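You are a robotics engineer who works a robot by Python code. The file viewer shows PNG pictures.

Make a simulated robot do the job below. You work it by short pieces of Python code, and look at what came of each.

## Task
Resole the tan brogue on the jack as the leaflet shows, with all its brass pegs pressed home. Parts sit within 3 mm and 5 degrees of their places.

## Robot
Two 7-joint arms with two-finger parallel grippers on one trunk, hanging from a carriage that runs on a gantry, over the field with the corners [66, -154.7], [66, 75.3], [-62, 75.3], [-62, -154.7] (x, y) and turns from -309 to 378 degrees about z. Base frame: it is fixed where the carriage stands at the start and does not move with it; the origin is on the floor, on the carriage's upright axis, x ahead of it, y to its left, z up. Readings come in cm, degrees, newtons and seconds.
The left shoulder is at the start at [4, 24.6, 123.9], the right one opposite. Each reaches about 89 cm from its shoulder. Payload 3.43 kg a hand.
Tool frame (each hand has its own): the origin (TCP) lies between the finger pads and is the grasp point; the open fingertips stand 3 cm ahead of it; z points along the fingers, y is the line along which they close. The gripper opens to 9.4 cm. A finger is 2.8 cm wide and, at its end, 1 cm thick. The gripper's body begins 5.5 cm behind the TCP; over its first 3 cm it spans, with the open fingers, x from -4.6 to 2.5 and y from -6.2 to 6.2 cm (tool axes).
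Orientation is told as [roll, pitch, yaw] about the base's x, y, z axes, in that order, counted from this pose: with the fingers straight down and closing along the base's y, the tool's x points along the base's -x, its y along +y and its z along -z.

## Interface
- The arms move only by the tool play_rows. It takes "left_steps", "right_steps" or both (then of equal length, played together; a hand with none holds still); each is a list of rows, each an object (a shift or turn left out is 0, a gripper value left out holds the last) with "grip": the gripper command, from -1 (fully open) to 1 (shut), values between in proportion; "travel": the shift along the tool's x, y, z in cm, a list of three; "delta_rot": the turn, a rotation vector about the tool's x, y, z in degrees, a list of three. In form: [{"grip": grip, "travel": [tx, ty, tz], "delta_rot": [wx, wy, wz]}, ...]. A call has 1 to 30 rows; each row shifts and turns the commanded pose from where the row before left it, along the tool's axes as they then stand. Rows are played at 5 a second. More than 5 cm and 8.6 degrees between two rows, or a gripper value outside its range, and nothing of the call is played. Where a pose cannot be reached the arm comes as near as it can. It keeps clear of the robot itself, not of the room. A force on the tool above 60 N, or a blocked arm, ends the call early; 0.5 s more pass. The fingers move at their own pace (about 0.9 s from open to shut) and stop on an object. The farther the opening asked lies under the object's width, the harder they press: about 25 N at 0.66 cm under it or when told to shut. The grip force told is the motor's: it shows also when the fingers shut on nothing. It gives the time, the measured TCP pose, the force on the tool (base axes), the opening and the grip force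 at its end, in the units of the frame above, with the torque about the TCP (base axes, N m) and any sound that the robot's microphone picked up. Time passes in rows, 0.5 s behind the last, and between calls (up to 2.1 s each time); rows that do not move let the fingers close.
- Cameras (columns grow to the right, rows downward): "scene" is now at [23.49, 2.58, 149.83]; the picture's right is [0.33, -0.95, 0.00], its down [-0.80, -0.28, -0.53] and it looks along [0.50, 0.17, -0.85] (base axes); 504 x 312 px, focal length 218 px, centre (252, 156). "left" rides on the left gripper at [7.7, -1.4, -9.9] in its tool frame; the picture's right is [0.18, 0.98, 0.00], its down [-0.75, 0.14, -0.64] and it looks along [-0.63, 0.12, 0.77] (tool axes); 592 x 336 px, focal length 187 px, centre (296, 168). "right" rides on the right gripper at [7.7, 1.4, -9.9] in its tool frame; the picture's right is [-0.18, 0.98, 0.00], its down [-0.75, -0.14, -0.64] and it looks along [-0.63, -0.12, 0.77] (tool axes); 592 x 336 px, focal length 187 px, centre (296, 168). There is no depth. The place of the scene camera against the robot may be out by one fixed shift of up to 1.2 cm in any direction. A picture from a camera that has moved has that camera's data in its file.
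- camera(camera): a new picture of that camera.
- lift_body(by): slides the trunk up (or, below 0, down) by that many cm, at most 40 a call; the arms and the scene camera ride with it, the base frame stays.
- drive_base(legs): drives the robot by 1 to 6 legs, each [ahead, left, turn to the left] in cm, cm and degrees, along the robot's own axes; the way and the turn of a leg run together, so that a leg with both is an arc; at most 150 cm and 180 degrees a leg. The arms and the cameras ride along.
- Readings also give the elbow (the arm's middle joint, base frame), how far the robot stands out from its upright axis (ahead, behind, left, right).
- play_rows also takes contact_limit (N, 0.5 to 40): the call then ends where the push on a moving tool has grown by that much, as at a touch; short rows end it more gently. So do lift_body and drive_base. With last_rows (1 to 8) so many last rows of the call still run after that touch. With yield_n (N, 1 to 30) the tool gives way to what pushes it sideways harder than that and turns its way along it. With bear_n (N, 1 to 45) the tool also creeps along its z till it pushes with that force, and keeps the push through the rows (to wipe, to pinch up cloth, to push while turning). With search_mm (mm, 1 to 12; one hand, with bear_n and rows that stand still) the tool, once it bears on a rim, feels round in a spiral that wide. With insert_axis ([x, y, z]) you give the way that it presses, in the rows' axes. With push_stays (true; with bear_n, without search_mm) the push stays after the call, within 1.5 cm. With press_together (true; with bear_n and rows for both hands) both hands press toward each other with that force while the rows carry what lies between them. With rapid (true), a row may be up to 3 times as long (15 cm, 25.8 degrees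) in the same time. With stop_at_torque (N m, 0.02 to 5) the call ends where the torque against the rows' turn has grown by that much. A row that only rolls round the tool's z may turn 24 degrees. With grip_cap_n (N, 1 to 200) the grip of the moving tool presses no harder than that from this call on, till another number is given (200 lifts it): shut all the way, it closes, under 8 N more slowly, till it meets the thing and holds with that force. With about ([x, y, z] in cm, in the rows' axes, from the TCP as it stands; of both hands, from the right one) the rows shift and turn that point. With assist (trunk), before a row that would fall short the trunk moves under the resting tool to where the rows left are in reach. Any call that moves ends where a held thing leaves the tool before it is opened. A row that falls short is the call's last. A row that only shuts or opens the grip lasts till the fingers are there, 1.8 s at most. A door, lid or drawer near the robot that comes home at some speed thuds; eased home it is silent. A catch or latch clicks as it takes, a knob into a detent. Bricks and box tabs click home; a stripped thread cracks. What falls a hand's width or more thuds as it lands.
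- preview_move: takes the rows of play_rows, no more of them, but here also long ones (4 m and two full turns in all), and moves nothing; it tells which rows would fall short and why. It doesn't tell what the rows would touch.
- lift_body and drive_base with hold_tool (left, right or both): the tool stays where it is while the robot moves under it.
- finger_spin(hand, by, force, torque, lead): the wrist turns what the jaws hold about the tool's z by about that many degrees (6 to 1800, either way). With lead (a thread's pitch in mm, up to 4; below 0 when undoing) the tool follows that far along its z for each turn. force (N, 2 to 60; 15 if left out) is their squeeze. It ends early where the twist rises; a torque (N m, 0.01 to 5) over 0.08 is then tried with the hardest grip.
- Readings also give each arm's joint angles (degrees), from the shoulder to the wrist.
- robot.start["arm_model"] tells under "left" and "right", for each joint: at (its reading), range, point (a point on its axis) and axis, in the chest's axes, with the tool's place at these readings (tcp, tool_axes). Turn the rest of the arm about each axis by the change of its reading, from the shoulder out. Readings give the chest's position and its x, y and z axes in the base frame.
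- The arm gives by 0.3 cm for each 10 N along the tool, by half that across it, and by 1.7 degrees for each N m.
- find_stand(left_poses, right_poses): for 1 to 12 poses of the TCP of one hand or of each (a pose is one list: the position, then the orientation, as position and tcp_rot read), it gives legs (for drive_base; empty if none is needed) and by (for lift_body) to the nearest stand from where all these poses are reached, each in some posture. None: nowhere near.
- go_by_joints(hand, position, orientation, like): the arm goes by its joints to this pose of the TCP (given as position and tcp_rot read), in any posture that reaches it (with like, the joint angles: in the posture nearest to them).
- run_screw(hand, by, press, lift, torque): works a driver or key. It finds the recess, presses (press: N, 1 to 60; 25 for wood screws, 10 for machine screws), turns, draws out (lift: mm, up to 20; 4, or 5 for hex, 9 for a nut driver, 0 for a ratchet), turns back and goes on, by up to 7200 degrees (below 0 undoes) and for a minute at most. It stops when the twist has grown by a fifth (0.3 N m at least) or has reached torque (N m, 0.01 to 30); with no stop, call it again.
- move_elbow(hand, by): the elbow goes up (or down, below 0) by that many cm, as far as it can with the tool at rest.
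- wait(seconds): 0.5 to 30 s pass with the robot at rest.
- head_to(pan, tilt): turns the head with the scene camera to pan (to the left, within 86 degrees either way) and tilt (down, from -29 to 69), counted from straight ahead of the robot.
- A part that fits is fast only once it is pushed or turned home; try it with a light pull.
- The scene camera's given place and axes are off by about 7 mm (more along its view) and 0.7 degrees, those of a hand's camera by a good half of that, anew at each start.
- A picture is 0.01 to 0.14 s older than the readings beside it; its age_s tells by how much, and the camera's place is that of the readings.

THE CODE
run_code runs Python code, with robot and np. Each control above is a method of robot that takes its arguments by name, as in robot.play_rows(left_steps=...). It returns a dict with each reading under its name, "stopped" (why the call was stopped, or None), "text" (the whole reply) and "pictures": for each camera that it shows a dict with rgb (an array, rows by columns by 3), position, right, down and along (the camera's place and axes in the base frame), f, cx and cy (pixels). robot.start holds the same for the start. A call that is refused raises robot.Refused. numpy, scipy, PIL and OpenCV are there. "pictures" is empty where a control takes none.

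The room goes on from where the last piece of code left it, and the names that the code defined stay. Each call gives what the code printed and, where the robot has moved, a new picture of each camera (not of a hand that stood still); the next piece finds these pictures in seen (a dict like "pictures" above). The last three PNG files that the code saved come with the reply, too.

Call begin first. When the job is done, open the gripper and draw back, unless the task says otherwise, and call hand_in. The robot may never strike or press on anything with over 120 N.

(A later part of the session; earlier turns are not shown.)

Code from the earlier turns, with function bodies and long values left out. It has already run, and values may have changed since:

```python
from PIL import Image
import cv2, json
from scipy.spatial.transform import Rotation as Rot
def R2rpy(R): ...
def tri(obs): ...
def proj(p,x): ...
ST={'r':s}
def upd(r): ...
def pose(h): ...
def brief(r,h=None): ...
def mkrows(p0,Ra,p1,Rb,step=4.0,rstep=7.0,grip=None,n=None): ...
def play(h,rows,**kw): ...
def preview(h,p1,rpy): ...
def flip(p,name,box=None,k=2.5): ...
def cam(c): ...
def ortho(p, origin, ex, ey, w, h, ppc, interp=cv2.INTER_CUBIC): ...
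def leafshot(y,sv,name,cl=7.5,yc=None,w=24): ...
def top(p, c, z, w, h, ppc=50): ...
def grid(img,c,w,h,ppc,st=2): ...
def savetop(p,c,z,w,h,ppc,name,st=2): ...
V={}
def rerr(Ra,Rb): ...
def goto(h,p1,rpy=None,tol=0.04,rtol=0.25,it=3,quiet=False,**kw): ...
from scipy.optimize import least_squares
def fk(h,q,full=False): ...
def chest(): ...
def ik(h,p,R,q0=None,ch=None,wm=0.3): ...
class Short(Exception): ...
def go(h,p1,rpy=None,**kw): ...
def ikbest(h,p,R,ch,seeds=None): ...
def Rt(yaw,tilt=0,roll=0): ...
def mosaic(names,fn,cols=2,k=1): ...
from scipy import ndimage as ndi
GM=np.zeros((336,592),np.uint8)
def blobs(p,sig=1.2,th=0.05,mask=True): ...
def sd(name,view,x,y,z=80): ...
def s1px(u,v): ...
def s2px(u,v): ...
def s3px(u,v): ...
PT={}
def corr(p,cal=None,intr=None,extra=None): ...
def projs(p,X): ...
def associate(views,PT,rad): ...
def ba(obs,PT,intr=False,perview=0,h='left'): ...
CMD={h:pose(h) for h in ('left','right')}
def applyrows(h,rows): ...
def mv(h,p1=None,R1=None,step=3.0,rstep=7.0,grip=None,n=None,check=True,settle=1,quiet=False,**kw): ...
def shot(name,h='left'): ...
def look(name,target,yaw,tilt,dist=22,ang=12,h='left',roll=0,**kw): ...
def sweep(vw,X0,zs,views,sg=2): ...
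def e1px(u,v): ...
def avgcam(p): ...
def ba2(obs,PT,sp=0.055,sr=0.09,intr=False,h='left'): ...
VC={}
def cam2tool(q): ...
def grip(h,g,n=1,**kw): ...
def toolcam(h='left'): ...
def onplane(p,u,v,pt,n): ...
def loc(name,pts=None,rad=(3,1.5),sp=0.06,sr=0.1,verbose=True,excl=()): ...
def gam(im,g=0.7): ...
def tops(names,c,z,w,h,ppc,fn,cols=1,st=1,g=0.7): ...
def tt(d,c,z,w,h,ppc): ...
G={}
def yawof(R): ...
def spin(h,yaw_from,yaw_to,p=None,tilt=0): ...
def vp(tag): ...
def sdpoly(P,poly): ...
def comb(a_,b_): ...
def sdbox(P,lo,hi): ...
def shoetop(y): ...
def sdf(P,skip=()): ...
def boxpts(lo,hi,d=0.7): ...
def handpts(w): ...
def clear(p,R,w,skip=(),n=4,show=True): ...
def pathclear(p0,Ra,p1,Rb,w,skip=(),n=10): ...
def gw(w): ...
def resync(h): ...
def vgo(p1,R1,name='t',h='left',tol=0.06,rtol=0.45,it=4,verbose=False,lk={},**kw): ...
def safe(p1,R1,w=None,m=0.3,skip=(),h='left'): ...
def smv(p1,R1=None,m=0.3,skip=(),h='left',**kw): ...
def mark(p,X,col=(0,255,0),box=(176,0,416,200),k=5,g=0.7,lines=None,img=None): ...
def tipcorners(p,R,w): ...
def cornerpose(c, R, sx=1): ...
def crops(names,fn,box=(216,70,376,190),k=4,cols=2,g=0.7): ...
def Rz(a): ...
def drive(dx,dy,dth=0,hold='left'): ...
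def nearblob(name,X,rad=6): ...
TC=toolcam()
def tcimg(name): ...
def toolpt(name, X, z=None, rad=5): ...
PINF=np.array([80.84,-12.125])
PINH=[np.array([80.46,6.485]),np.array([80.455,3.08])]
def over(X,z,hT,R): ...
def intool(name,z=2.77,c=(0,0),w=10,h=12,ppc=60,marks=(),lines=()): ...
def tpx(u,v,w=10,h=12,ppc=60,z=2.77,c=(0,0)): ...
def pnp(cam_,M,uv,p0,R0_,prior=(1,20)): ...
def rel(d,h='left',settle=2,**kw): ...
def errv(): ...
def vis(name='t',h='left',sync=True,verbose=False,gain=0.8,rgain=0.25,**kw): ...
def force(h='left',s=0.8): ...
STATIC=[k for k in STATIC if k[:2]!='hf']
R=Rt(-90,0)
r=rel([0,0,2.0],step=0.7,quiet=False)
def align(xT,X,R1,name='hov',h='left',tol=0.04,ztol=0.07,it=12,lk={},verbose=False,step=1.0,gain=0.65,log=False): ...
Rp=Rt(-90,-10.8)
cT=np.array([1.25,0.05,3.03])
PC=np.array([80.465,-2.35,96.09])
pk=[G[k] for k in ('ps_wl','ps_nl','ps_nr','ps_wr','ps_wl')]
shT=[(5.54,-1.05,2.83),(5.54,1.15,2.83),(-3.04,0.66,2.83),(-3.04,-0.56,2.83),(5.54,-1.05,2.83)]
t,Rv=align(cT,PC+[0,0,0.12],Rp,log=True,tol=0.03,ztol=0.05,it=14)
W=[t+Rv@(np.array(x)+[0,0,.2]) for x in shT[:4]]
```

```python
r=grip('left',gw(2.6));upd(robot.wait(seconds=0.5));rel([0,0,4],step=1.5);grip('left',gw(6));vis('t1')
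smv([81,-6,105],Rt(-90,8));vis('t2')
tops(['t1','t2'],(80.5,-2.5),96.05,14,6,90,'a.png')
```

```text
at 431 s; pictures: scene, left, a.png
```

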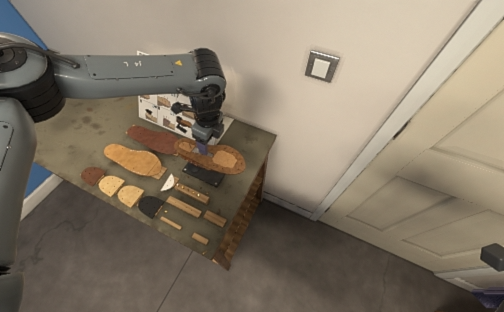

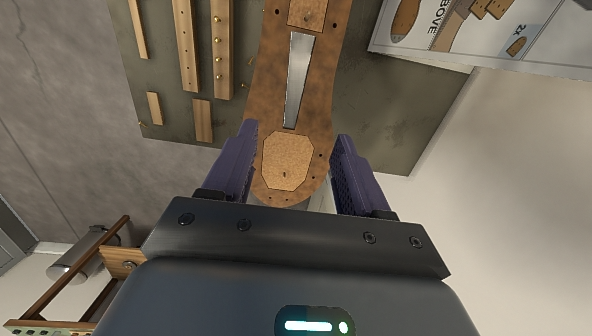

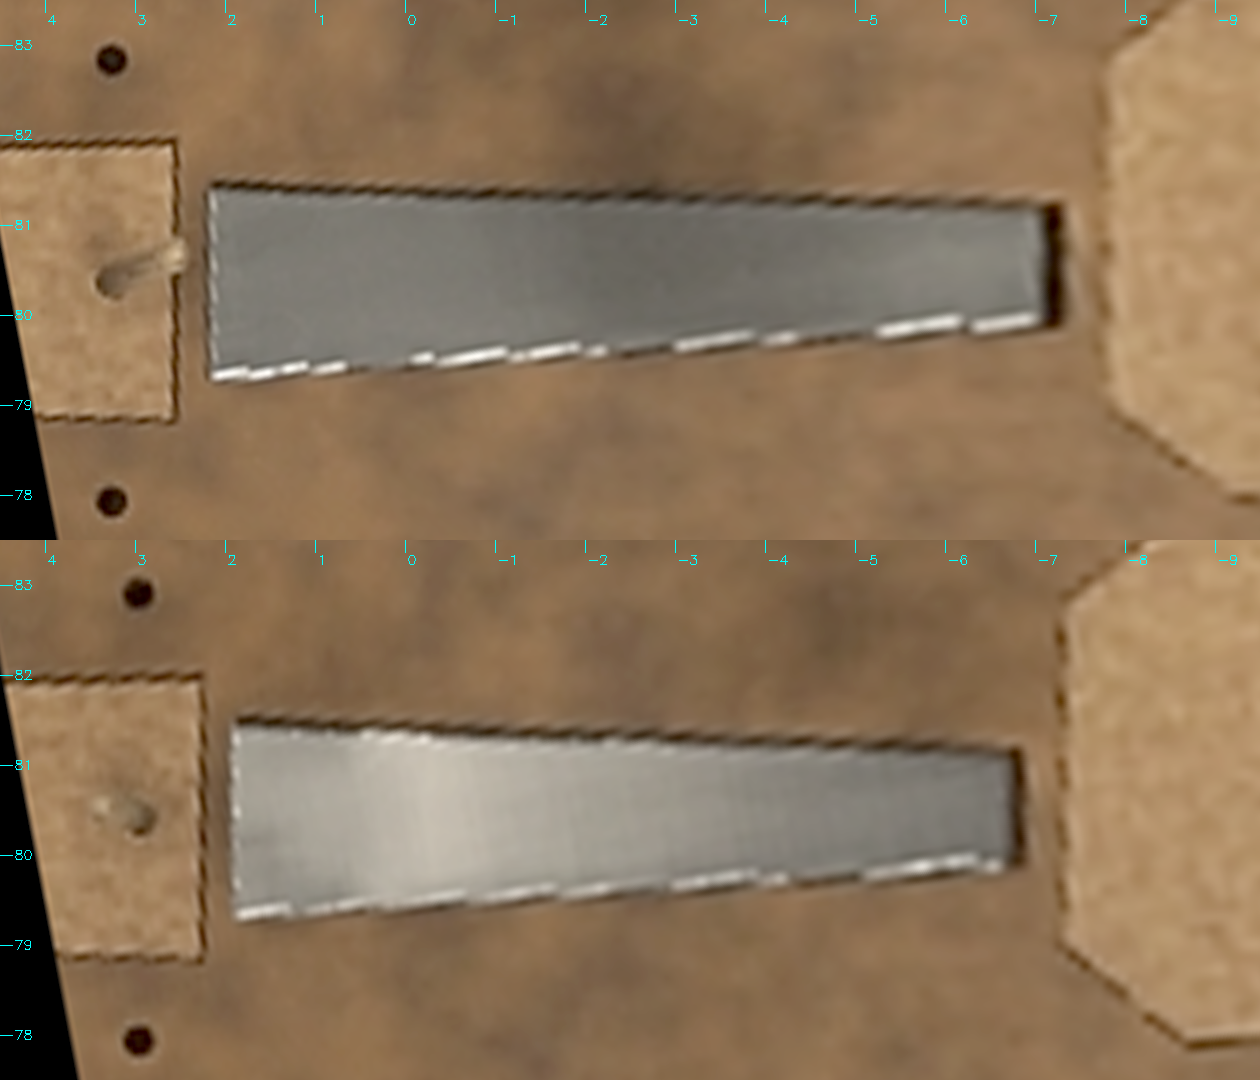

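```python
smv([72,-4,106],Rt(-50,-20))
smv([72,-2,100.5],Rt(-15,-45));vis('side1')
smv([72,-8,100.5],Rt(-15,-45));vis('side2')
print(ST['r']['left_joint angles'],VC['side1']['position'])
def front(n,c,w,h,ppc): return gam(ortho(VC[n],c,[0,-1,0],[0,0,-1],w,h,ppc))
mosaic([front('side1',[80.5,0,96],22,7,64),front('side2',[80.5,-8,96],22,7,64)],'a.png',1)
```

```text
[84.2, 81.6, -119.2, 127.0, -12.1, -32.2, 91.7] [ 59.43  -0.05 101.88]
at 435 s; pictures: scene, left, a.png
```

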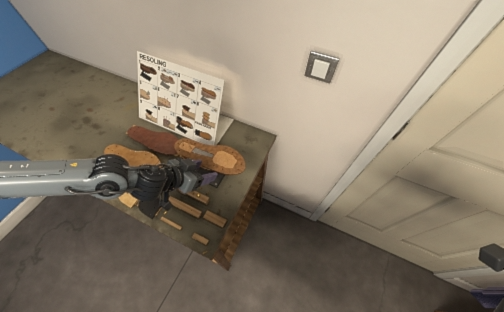

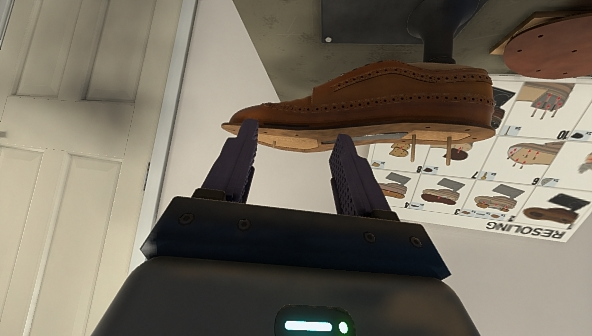

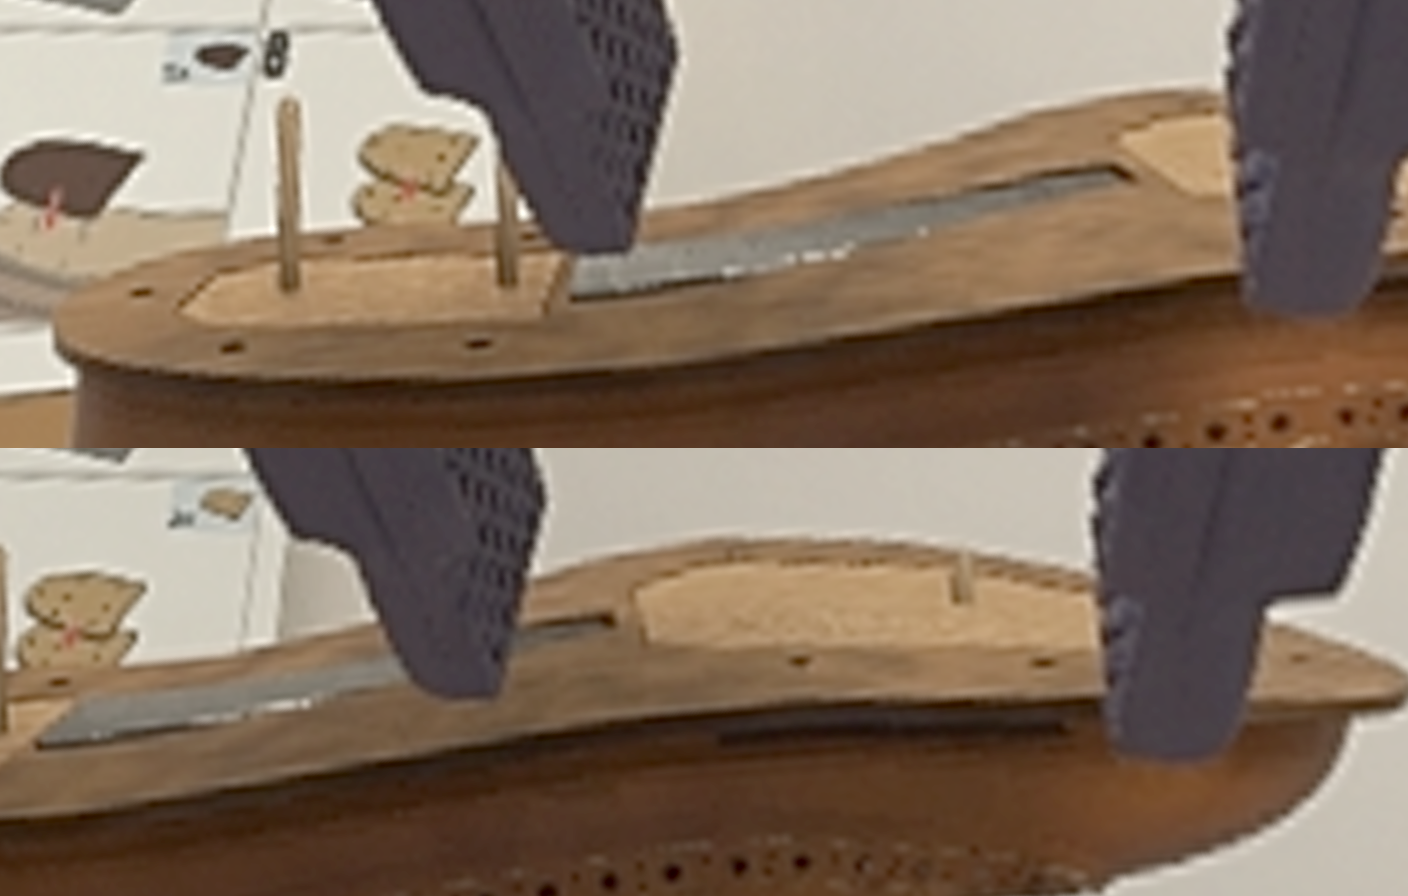

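```python
smv([72,-4,107],Rt(-50,-20));grip('left',1,grip_cap_n=12)
Rp=Rt(-90,-10.8);tipT=np.array([0,0,3.])
smv(np.array([80.46,-0.8,100])-Rp@tipT,Rp);vis()
align(tipT,[80.46,-0.8,96.5],Rp,tol=0.08,ztol=0.1,it=4)
r=rel([0,0,-0.9],n=6,contact_limit=3,quiet=False);t,Rv=vis('t1');print(t+Rv@tipT,force())
r=rel([0,0,-0.1],n=1);print(force())
r=rel([0,-0.22,0.02],n=3);t,Rv=vis('t2',sync=False);print(t+Rv@tipT,force())
r=rel([0,0,-0.15],n=1);t,Rv=vis('t2',sync=False);print(t+Rv@tipT,force())
rel([0,0,4],step=1.5);grip('left',gw(9));vis('t3')
mosaic([intool(n,z=3,w=6,h=8,c=(2,0),ppc=80) for n in ('t1','t2')],'b.png',2)
smv([72,-4,106],Rt(-50,-20));smv([72,-1,100.5],Rt(-15,-45));vis('side2')
mosaic([front('side1',[80.5,0,96],22,7,64),front('side2',[80.5,0,96],22,7,64)],'a.png',1)
```

```text
align 1 err [0.071, -0.032, 0.016] rot [-0.25 -0.05  0.4 ] F [-0.3, 0.3, -0.1] 
left t 445.4 pos [80.59, -0.23, 98.59] rot [0.0, -11.1, -89.7] F [-0.2, 0.1, 0.6] T [0.01, 0.0, -0.03] w 0.0 g 0.4 stop stopped in row 6 (left hand): the force on the tool changed by as much as was asked; the commanded pose now lies on the row's line, as far along as the tool got
    cmd [80.59 -0.23 98.59] meas-cmd [0. 0. 0.] rot err 0.0 q [96.4, 51.0, -121.3, 77.2, -59.7, 19.3, 28.8]
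[80.41 -0.77 95.69] [ 0.12 -0.1   0.06]
[-0.79 -0.45  2.27]
[80.43 -0.85 95.71] [-0.45  1.71  2.7 ]
[80.43 -0.83 95.73] [-1.97  0.18  5.1 ]
at 457 s; pictures: scene, left, b.png, a.png
```

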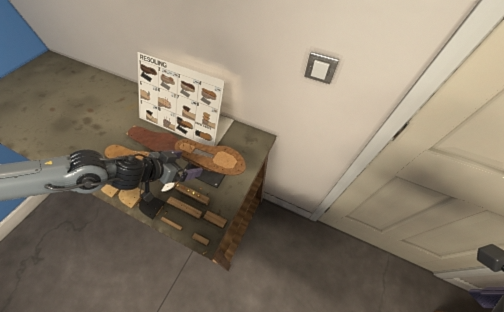

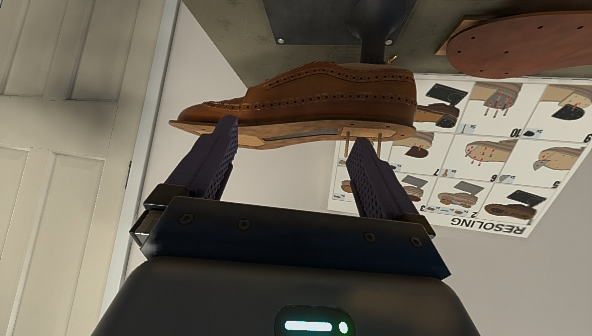

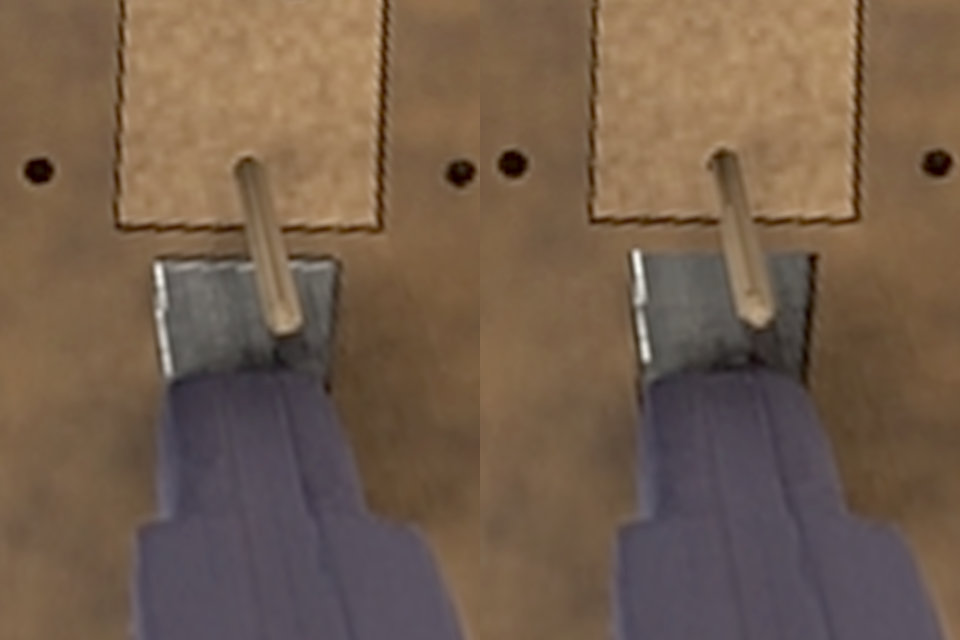

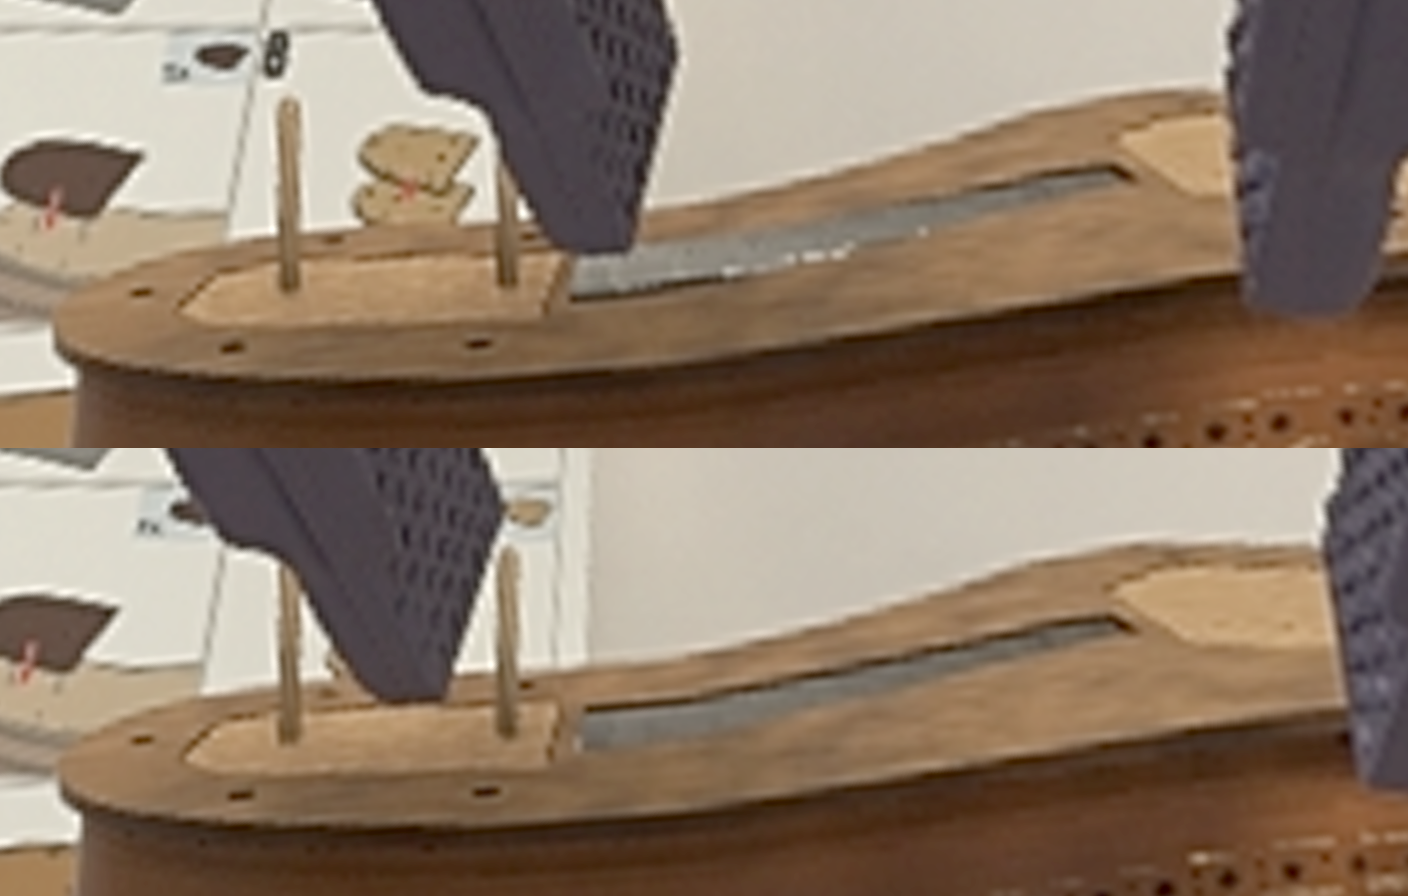

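```python
smv([70,2,108],Rt(-70,-10));drive(3,18)
smv([80.5,-0.5,103],Rt(-90,-8));vis('ref1',verbose=True)
smv([80.5,3,106],Rt(-90,0));vis('ref2',verbose=True)
smv([80.5,14,108],Rt(-90,0));vis('ref3',verbose=True)
smv([82,32,104],Rt(-90,5));vis('m1',verbose=True)
smv([83.6,33,92],Rt(-90,5));vis('m2',verbose=True)
smv([83.6,26,94],Rt(-90,5));vis('m3',verbose=True)
print(ST['r']['left_joint angles'])
tops(['m1','m2','m3'],(84,29),82,32,13,38,'a.png')
mosaic(['ref1','ref2','ref3','m2'],'b.png')
```

```text
left t 463.8 pos [70.19, 1.47, 108.14] rot [-0.1, -9.9, -70.1] F [0.4, 0.8, -0.1] T [-0.01, 0.0, -0.03] w 9.07 g 0.1 stop None
[29.53, -21.89, 135.44] [100.0, 58.2, -104.2, 124.2, -72.5, 2.1, 85.5]
ref1 n 12 rms 0.12 ex [ 0.01  0.02  0.06 -0.07 -0.08 -0.02] tool [ 80.39  -0.5  102.8 ] [ -0.02  -8.07 -90.12]
ref2 n 17 rms 0.11 ex [-0.01  0.   -0.04 -0.04 -0.07 -0.05] tool [ 80.66   2.99 106.24] [ -0.07   0.04 -90.14]
ref3 n 21 rms 0.1 ex [ 0.05 -0.02 -0.01 -0.09 -0.06 -0.02] tool [ 80.35  14.19 107.83] [ -0.05  -0.06 -90.18]
left t 469.5 pos [81.9, 31.73, 104.37] rot [0.1, 5.0, -89.9] F [-0.2, 0.0, 0.5] T [0.01, -0.02, -0.02] w 9.07 g 0.0 stop None
    cmd [ 82.  32. 104.] meas-cmd [-0.1  -0.27  0.37] rot err 0.14 q [105.0, 55.5, -127.2, 70.7, -70.4, 11.0, 15.0]
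m1 n 34 rms 0.15 ex [ 0.01 -0.03 -0.01  0.04 -0.    0.03] tool [ 81.88  31.77 104.33] [  0.11   5.07 -89.84]
m2 n 31 rms 0.17 ex [ 0.05  0.02  0.05 -0.04 -0.06 -0.03] tool [83.5  32.91 91.85] [  0.17   5.03 -89.84]
m3 n 27 rms 0.09 ex [-0.02  0.01 -0.06 -0.01  0.02 -0.05] tool [83.6  26.17 94.14] [  0.15   5.07 -89.86]
[88.3, 48.5, -118.6, 65.5, -63.6, 6.0, 19.9]
at 472 s; pictures: scene, right, left, a.png, b.png
```

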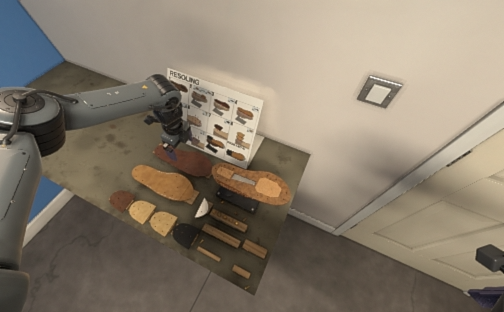

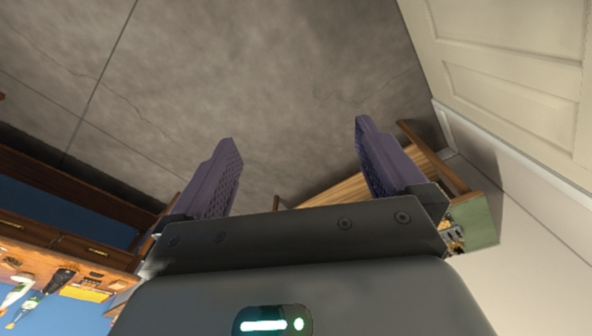

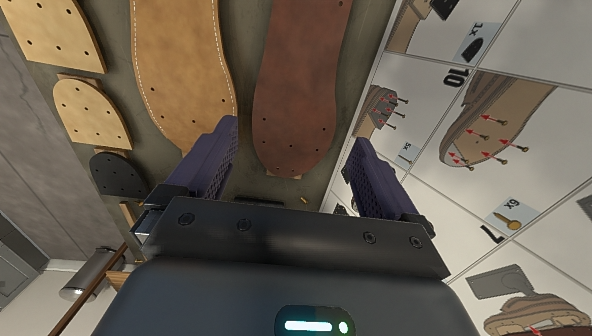

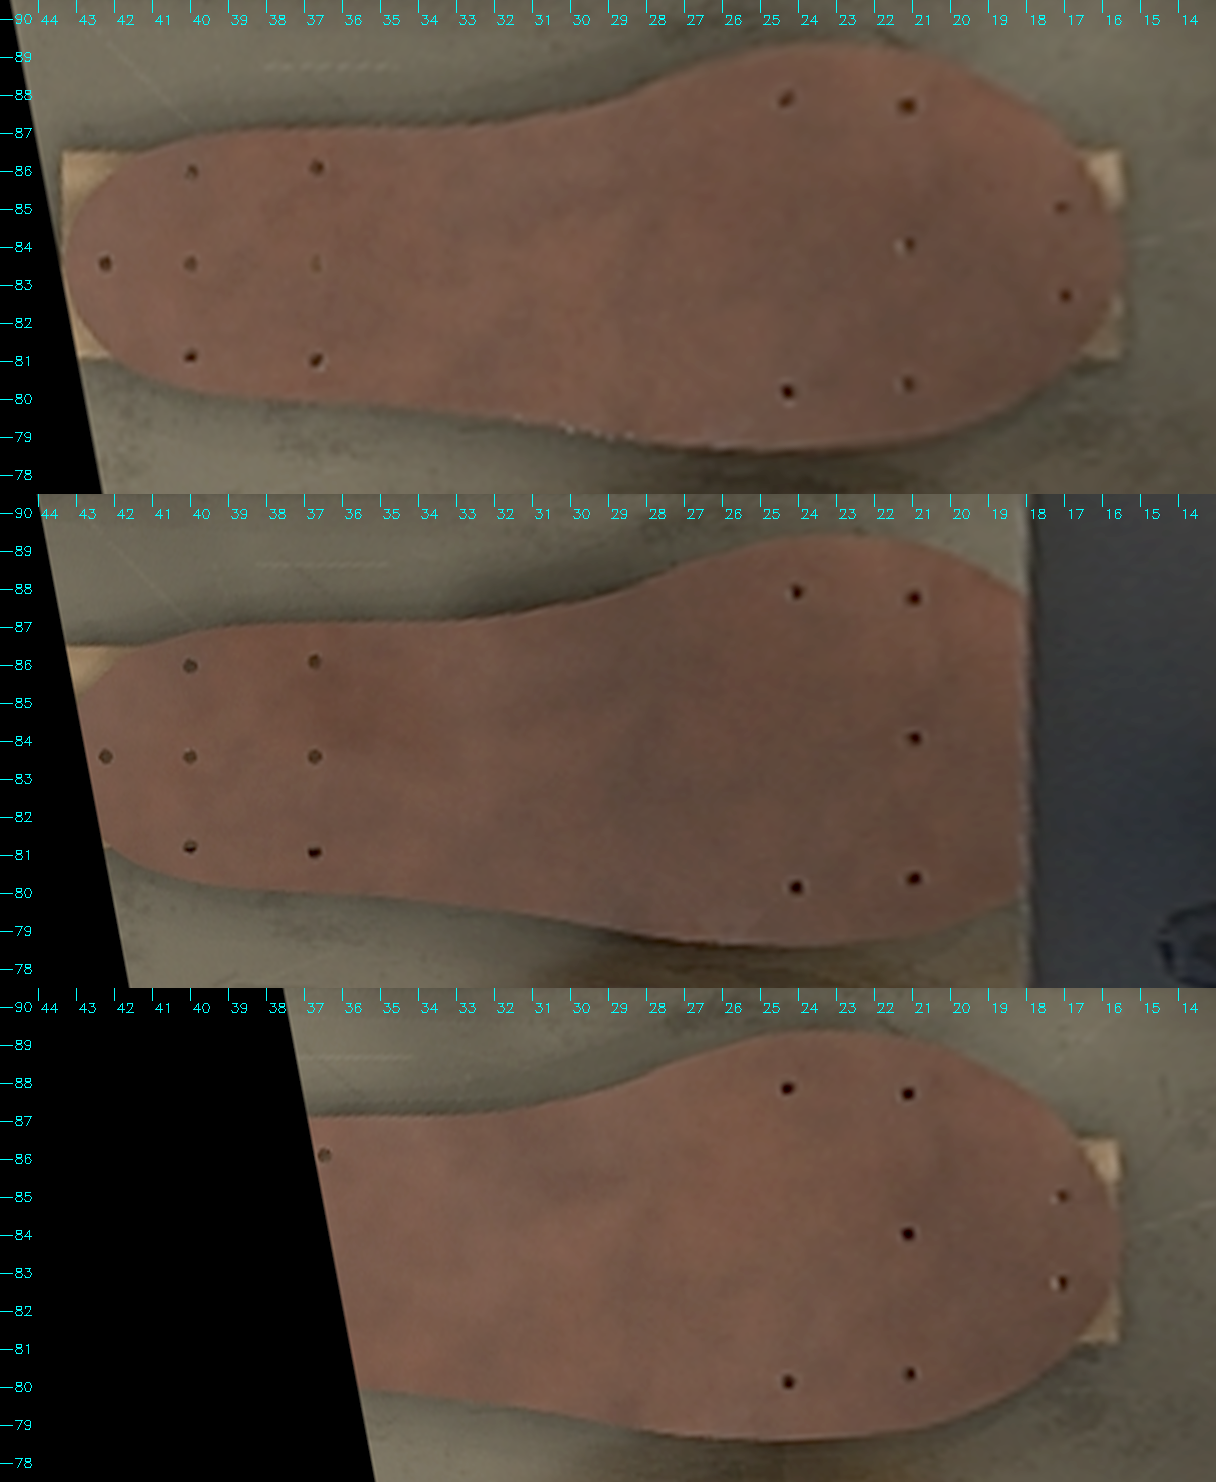

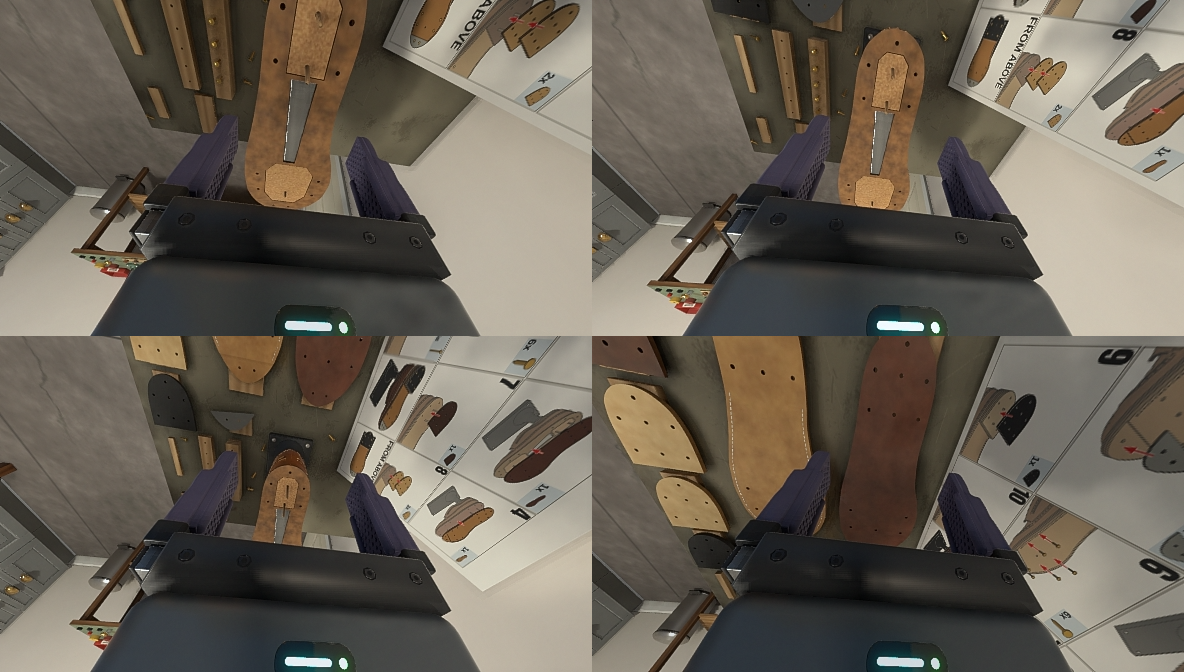

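```python
def kabsch(A,B):
    A=np.array(A);B=np.array(B);ca=A.mean(0);cb=B.mean(0)
    R=Rot.align_vectors(B-cb,A-ca)[0].as_matrix();t=cb-R@ca
    return R,t,np.linalg.norm(A@R.T+t-B,axis=1)
PT['P0']=np.array([*PINH[0],95.025]);PT['P1']=np.array([*PINH[1],95.105]);PT['PF']=np.array([*PINF,97.10])
def retri(k,views,rad=2.5):
    o=[(VC[n],*nearblob(n,PT[k],rad)) for n in views if n in VC and (PT[k]-VC[n]['position'])@VC[n]['along']>3 and nearblob(n,PT[k],rad) is not None]
    return tri(o)[0],len(o)
pairs={'mid0':'H1','mid1':'P0','mid2':'H2','mid3':'H3','mid4':'P1','mid5':'H4','mid6':'S1','mid7':'PF','mid8':'S3','mid10':'S5'}
Rm,tm,e=kabsch([PT[v]+[0,0,.3] for v in pairs.values()],[PT[k] for k in pairs]);print(Rot.from_matrix(Rm).as_rotvec(degrees=True),tm,e)
Rfin=Rt(-91.7,-10.5);cfin=np.array([80.33,0.5,95.50])
Rg=Rm@Rfin;cg=Rm@cfin+tm;print(cg,R2rpy(Rg))
grip('left',gw(8.4))
clear(cg-Rg@tipT,Rg,8.4,skip=('mid',))
smv(cg+[0,0,4]-Rg@tipT,Rg);vis()
align(tipT,cg+[0,0,1.2],Rg,tol=0.1,ztol=0.15,it=3)
align(tipT,cg,Rg,tol=0.08,ztol=0.04,it=6,name='mg0')
r=grip('left',1,grip_cap_n=200);r=upd(robot.wait(seconds=0.7));brief(r,'left');t,Rv=vis('mg1',sync=False,excl=[k for k in PT if k[:3]=='mid']);print(t,R2rpy(Rv))
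r=rel([0,0,1.0],n=4,quiet=False);shot('mg2');print(force(s=3));shot('mg3')
crops(['mg0','mg1','mg2','mg3'],'a.png',box=(196,0,396,215),k=3)
```

```text
[ 2.92  0.23 -0.11] [  2.81  38.53 -13.94] [0.02 0.02 0.04 0.06 0.02 0.04 0.02 0.03 0.04 0.04]
[83.52 34.02 81.13] [ -0.32  -7.59 -91.76]
[(0.91, 'fingers', 'table'), (0.93, 'fingers', 'out'), (2.92, 'fingers', 'leaflet'), (6.11, 'body', 'leaflet')]
align 3 err [0.005, -0.036, 0.035] rot [0.09 0.12 0.11] F [-0.1, -0.6, 0.1] 
align 2 err [0.018, 0.019, -0.023] rot [0.09 0.02 0.2 ] F [0.6, -0.2, -0.8] 
left t 480.3 pos [83.51, 34.29, 83.93] rot [-0.3, -7.6, -91.7] F [0.8, -0.5, -0.4] T [0.04, 0.0, -0.03] w 7.65 g 24.5 stop None
[83.54 34.37 84.02] [ -0.33  -7.49 -91.66]
left t 481.6 pos [83.36, 34.11, 85.0] rot [-0.3, -7.6, -91.7] F [0.3, -0.3, -0.9] T [0.01, -0.02, 0.01] w 7.65 g 25.0 stop None
    cmd [83.56 34.43 85.08] meas-cmd [-0.2  -0.32 -0.08] rot err 0.07 q [69.1, 33.4, -134.9, 17.9, -43.5, 49.5, 9.3]
[ 0.03 -0.04 -0.72]
at 485 s; pictures: scene, left, a.png
```

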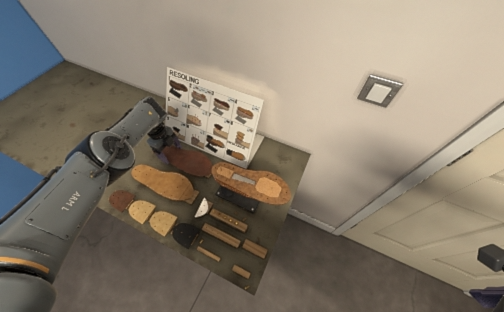

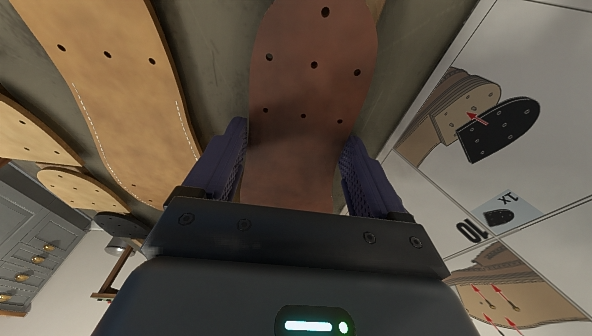

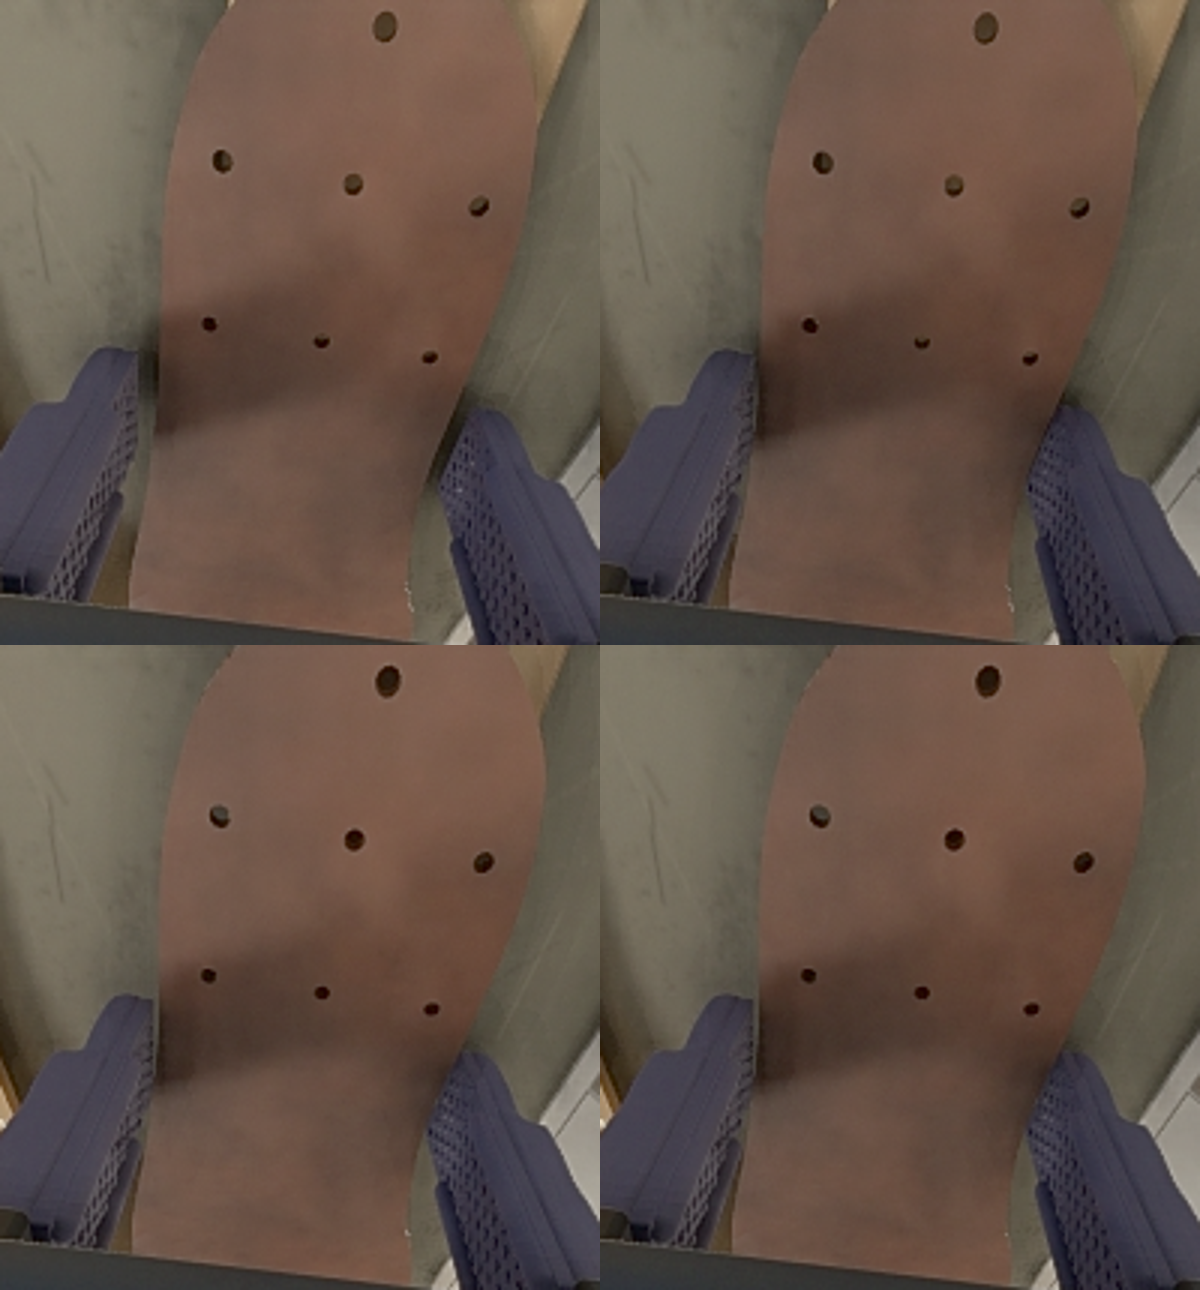

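```python
HEEL=['H0','H1','P0','H2','H3','P1','H4']
def holefit(img,uv,rpx):
    # centre of a hole from its rim: anything unlike the surrounding leather counts as hole
    u,v=uv;r_=int(np.ceil(rpx*1.6+2));u0,v0=int(u)-r_,int(v)-r_
    if u0<0 or v0<0 or u0+2*r_+1>592 or v0+2*r_+1>336: return None
    w=img[v0:v0+2*r_+1,u0:u0+2*r_+1].astype(float);yy,xx=np.mgrid[:2*r_+1,:2*r_+1];xx=xx+u0+.5;yy=yy+v0+.5
    for it in range(3):
        rr=np.hypot(xx-u,yy-v);ring=(rr>rpx*1.25+1.2)&(rr<rpx*1.6+2.5)
        bg=np.median(w[ring],0);d=np.linalg.norm((w-bg)/(bg+15),axis=2);ns=np.percentile(d[ring],75)
        m=(rr<rpx*1.25+1.2);top_=np.percentile(d[rr<max(1,rpx*.7)],30)
        if top_<2*ns: return None
        a_=np.clip((d-ns)/(top_-ns),0,1)*m;u,v=(a_*xx).sum()/a_.sum(),(a_*yy).sum()/a_.sum()
    return np.array([u,v])
def inhand(name,M,Rs,ts,rad=7,prior=(1,10),verbose=True,hr=0.18):
    # pose (Rs,ts) of the part's final-frame points M in the tool frame
    M=np.array(M);c=M.mean(0);B=blobs(V[name],sig=1.6,th=0.03,mask=False)
    for it in range(2):
        uv,z=projs(TC,M@Rs.T+ts);I=[];O=[]
        for i in range(len(M)):
            s_=uv[i]
            if it==0:
                d=np.linalg.norm(B[:,:2]-uv[i],axis=1)
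                if d.min()<rad: s_=B[d.argmin(),:2]
            o=holefit(V[name]['rgb'],s_,hr*187/z[i])
            if o is not None: I.append(i);O.append(o)
        pc,Rs,e=pnp(TC,M[I]-c,O,Rs@c+ts,Rs,prior);ts=pc-Rs@c
    if verbose: print(name,'n',len(I),'maxres',round(e,2),'centre',pc,'rot vs nominal',Rot.from_matrix(Rs@Rnom.T).as_rotvec(degrees=True))
    return Rs,ts
MM=np.array([PT[k]+[0,0,.3] for k in HEEL])
Rnom=Rfin.T;tnom=-Rfin.T@(cfin-Rfin@tipT)
for n in ('mg1','mg2','mg3'): Rs,ts=inhand(n,MM,Rnom,tnom)
r=rel([0,0,1.0],n=4,quiet=False);shot('mg4');print(force(s=3));shot('mg5')
for n in ('mg4','mg5'): Rs,ts=inhand(n,MM,Rs,ts)
```

```text
mg1 n 7 maxres 0.39 centre [ 4.85 -0.03  2.11] rot vs nominal [-0.8   0.26 -0.08]
mg2 n 7 maxres 0.18 centre [ 4.8  -0.04  1.75] rot vs nominal [-0.5  4.  -0.2]
mg3 n 7 maxres 0.13 centre [ 4.8  -0.03  1.77] rot vs nominal [-0.43  3.73 -0.18]
left t 485.9 pos [83.52, 34.24, 86.08] rot [-0.3, -7.6, -91.7] F [-0.1, 0.1, -0.4] T [-0.02, -0.03, 0.01] w 7.65 g 24.9 stop None
    cmd [83.56 34.43 86.08] meas-cmd [-0.04 -0.19  0.  ] rot err 0.07 q [70.9, 34.6, -132.8, 19.9, -46.8, 47.4, 6.5]
[ 0.11  0.06 -0.54]
mg4 n 7 maxres 0.42 centre [ 4.72 -0.04  1.38] rot vs nominal [-0.67  7.28 -0.13]
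mg5 n 7 maxres 0.35 centre [ 4.72 -0.03  1.4 ] rot vs nominal [-0.76  7.03 -0.1 ]
at 489 s; pictures: scene, left
```

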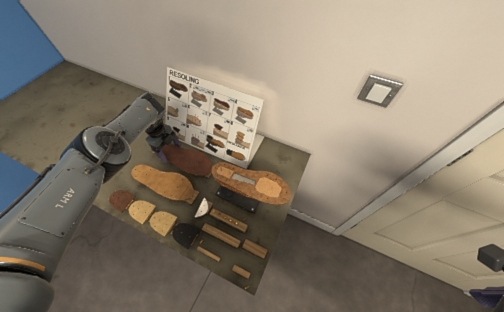

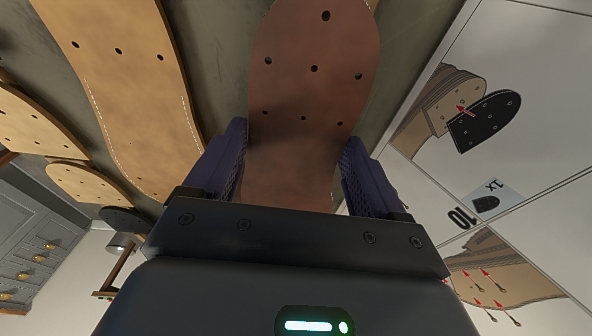

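```python
r=rel([0,0,-1.95],n=8,contact_limit=4,quiet=False);shot('mg6');inhand('mg6',MM,Rnom,tnom)
r=grip('left',gw(8.8));upd(robot.wait(seconds=0.5));rel([0,0,3],step=1.5);r=grip('left',-1)
STATIC=[k for k in STATIC if k[:3]!='mid']
smv([83,27,100],Rt(-90,10));vis('m1',verbose=True)
smv([83,33,100],Rt(-90,10));vis('m2',verbose=True)
def surf(q,Rw,tw,dz,ppc=40,xr=(74,88),yr=(11,-20)):
    # picture of a sole-shaped surface in final-frame coordinates; (Rw,tw): final frame -> world
    ys=yr[0]-np.arange(int((yr[0]-yr[1])*ppc))/ppc;xs=xr[1]-np.arange(int((xr[1]-xr[0])*ppc))/ppc
    Y,X=np.meshgrid(ys,xs);Z=prof(Y)+dz;P=np.stack([X,Y,Z],-1)@Rw.T+tw
    d=P-q['position'];z=d@q['along'];u=q['cx']+q['f']*(d@q['right'])/z;v=q['cy']+q['f']*(d@q['down'])/z
    return cv2.remap(q['rgb'],(u-.5).astype('f4'),(v-.5).astype('f4'),cv2.INTER_CUBIC),X,Y
def prof(y): return np.interp(y,[-18.6,-16.72,-14.5,-12.12,-10.5,-8.92,-7.5,-6.6,1.2,2.2,3.08,10],[96.25,96.56,96.87,97.1,97.17,97.14,97.02,96.88,95.36,95.2,95.11,94.94])
im,X,Y=surf(VC['m2'],Rm,tm,0.3)
f=im.astype(float);m=((f[...,0]/(f[...,1]+1))>1.28).astype('u1');m=ndi.binary_fill_holes(ndi.binary_opening(m,iterations=2));lab,n=ndi.label(m);m=lab==lab[280,600]
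print('area',m.sum()/1600,'centroid',X[m].mean(),Y[m].mean())
for y in np.arange(2,-8,-1.):
    j=int((11-y)*40);xs=X[m[:,j],j];print(y,xs.min().round(2),xs.max().round(2),(xs.max()-xs.min()).round(2))
im=gam(im);im[m^ndi.binary_erosion(m)]=(0,255,0);Image.fromarray(im).save('a.png')
```

```text
left t 490.9 pos [83.5, 34.18, 84.02] rot [-0.4, -7.5, -91.7] F [0.9, -0.3, -1.2] T [0.02, -0.01, -0.05] w 7.64 g 24.8 stop None
    cmd [83.56 34.43 84.13] meas-cmd [-0.06 -0.25 -0.11] rot err 0.13 q [67.3, 32.3, -137.7, 15.8, -39.2, 52.0, 13.1]
mg6 n 7 maxres 0.34 centre [ 4.83 -0.04  2.09] rot vs nominal [-0.62  0.71 -0.19]
m1 n 23 rms 0.06 ex [-0.02  0.07  0.02 -0.04  0.06 -0.07] tool [83.1  27.07 99.94] [  0.04   9.99 -90.09]
m2 n 27 rms 0.09 ex [ 0.01 -0.03  0.02 -0.05 -0.   -0.03] tool [ 82.71  32.83 100.  ] [ -0.01   9.88 -90.11]
area 228.85875 centroid 80.42993126218683 -5.206244640526088
2.0 76.6 84.05 7.45
1.0 76.53 84.02 7.5
0.0 76.45 83.98 7.52
-1.0 76.4 84.02 7.62
-2.0 76.22 84.05 7.83
-3.0 76.05 84.32 8.28
-4.0 75.9 84.5 8.6
-5.0 75.75 84.58 8.83
-6.0 75.38 85.15 9.78
-7.0 75.2 85.48 10.27
at 496 s; pictures: scene, left, a.png
```

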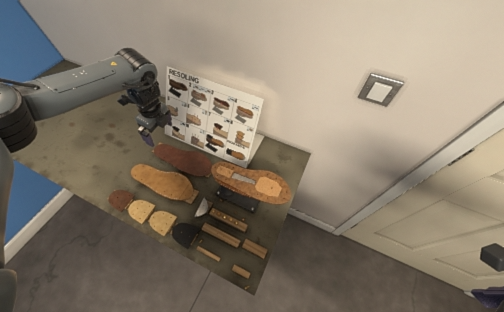

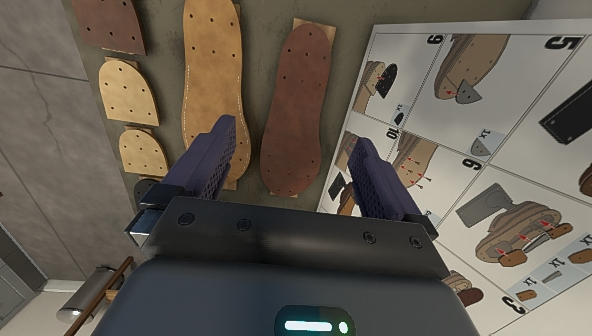

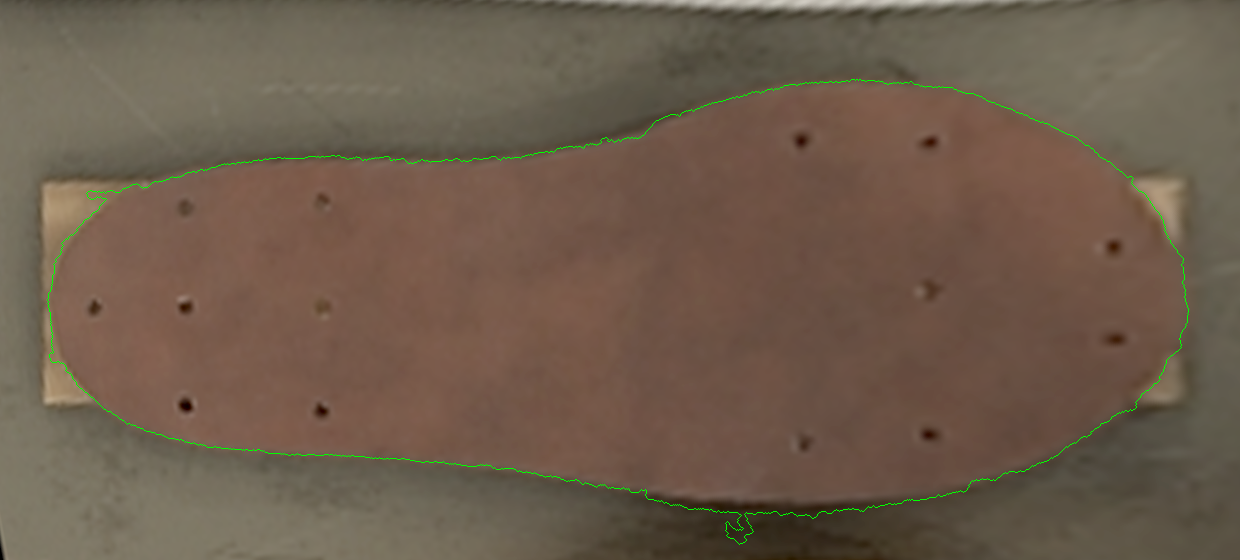

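```python
def worldfit(names,M,Rw,tw,hr=0.18):
    M=np.array(M);c=M.mean(0);obs=[]
    for n in names:
        uv,z=projs(VC[n],M@Rw.T+tw)
        for i in range(len(M)):
            if not(3<uv[i,0]<588 and 3<uv[i,1]<332) or GM[int(uv[i,1]),int(uv[i,0])]: continue
            o=holefit(V[n]['rgb'],uv[i],hr*187/z[i])
            if o is not None: obs.append((n,i,o))
    def f(x):
        R=Rot.from_rotvec(x[3:],degrees=True).as_matrix()@Rw;P=(M-c)@R.T+Rw@c+tw+x[:3]
        return np.r_[np.concatenate([(proj(VC[n],P[i])-o)/0.25 for n,i,o in obs]),x[:3]/[.5,.5,.05],x[3:]/[.3,.3,2]]
    o=least_squares(f,np.zeros(6),loss='soft_l1');x=o.x;R=Rot.from_rotvec(x[3:],degrees=True).as_matrix()@Rw
    print('worldfit',len(obs),x,'medres',np.median(np.abs(o.fun[:-6]))*.25);return R,Rw@c+tw+x[:3]-R@c
ALLH=HEEL+['S0','S1','S2','S3','PF','S4','S5'];MA=np.array([PT[k]+[0,0,.3] for k in ALLH])
Rm,tm=worldfit(['m1','m2'],MA,Rm,tm)
Rfin=Rt(-90,-10.5);cfin=np.array([80.3,-3.2,96.18])
Rg=Rm@Rfin;cg=Rm@cfin+tm;print(cg,R2rpy(Rg));clear(cg-Rg@tipT,Rg,9.4,skip=('mid',))
smv(cg+[0,0,4]-Rg@tipT,Rg);vis()
align(tipT,cg+[0,0,0.9],Rg,tol=0.06,ztol=0.15,it=6,name='mg0')
Image.fromarray(intool('mg0',z=3.6,w=13,h=16,c=(1,0),ppc=55,lines=[[(-1.4,-4.82),(1.4,-4.82)],[(-1.4,4.82),(1.4,4.82)]])).save('a.png')
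```

```text
worldfit 20 [-0.1  -0.12 -0.    0.28 -0.11  0.18] medres 0.11381866728319778
[83.38 30.17 81.62] [ -0.12  -7.3  -89.9 ]
[(0.33, 'fingers', 'out'), (1.43, 'fingers', 'table'), (2.9, 'fingers', 'leaflet'), (6.62, 'body', 'leaflet')]
align 3 err [0.01, -0.02, -0.057] rot [0.06 0.28 0.01] F [0.6, -0.9, -1.2]
at 500 s; pictures: scene, left, a.png
```

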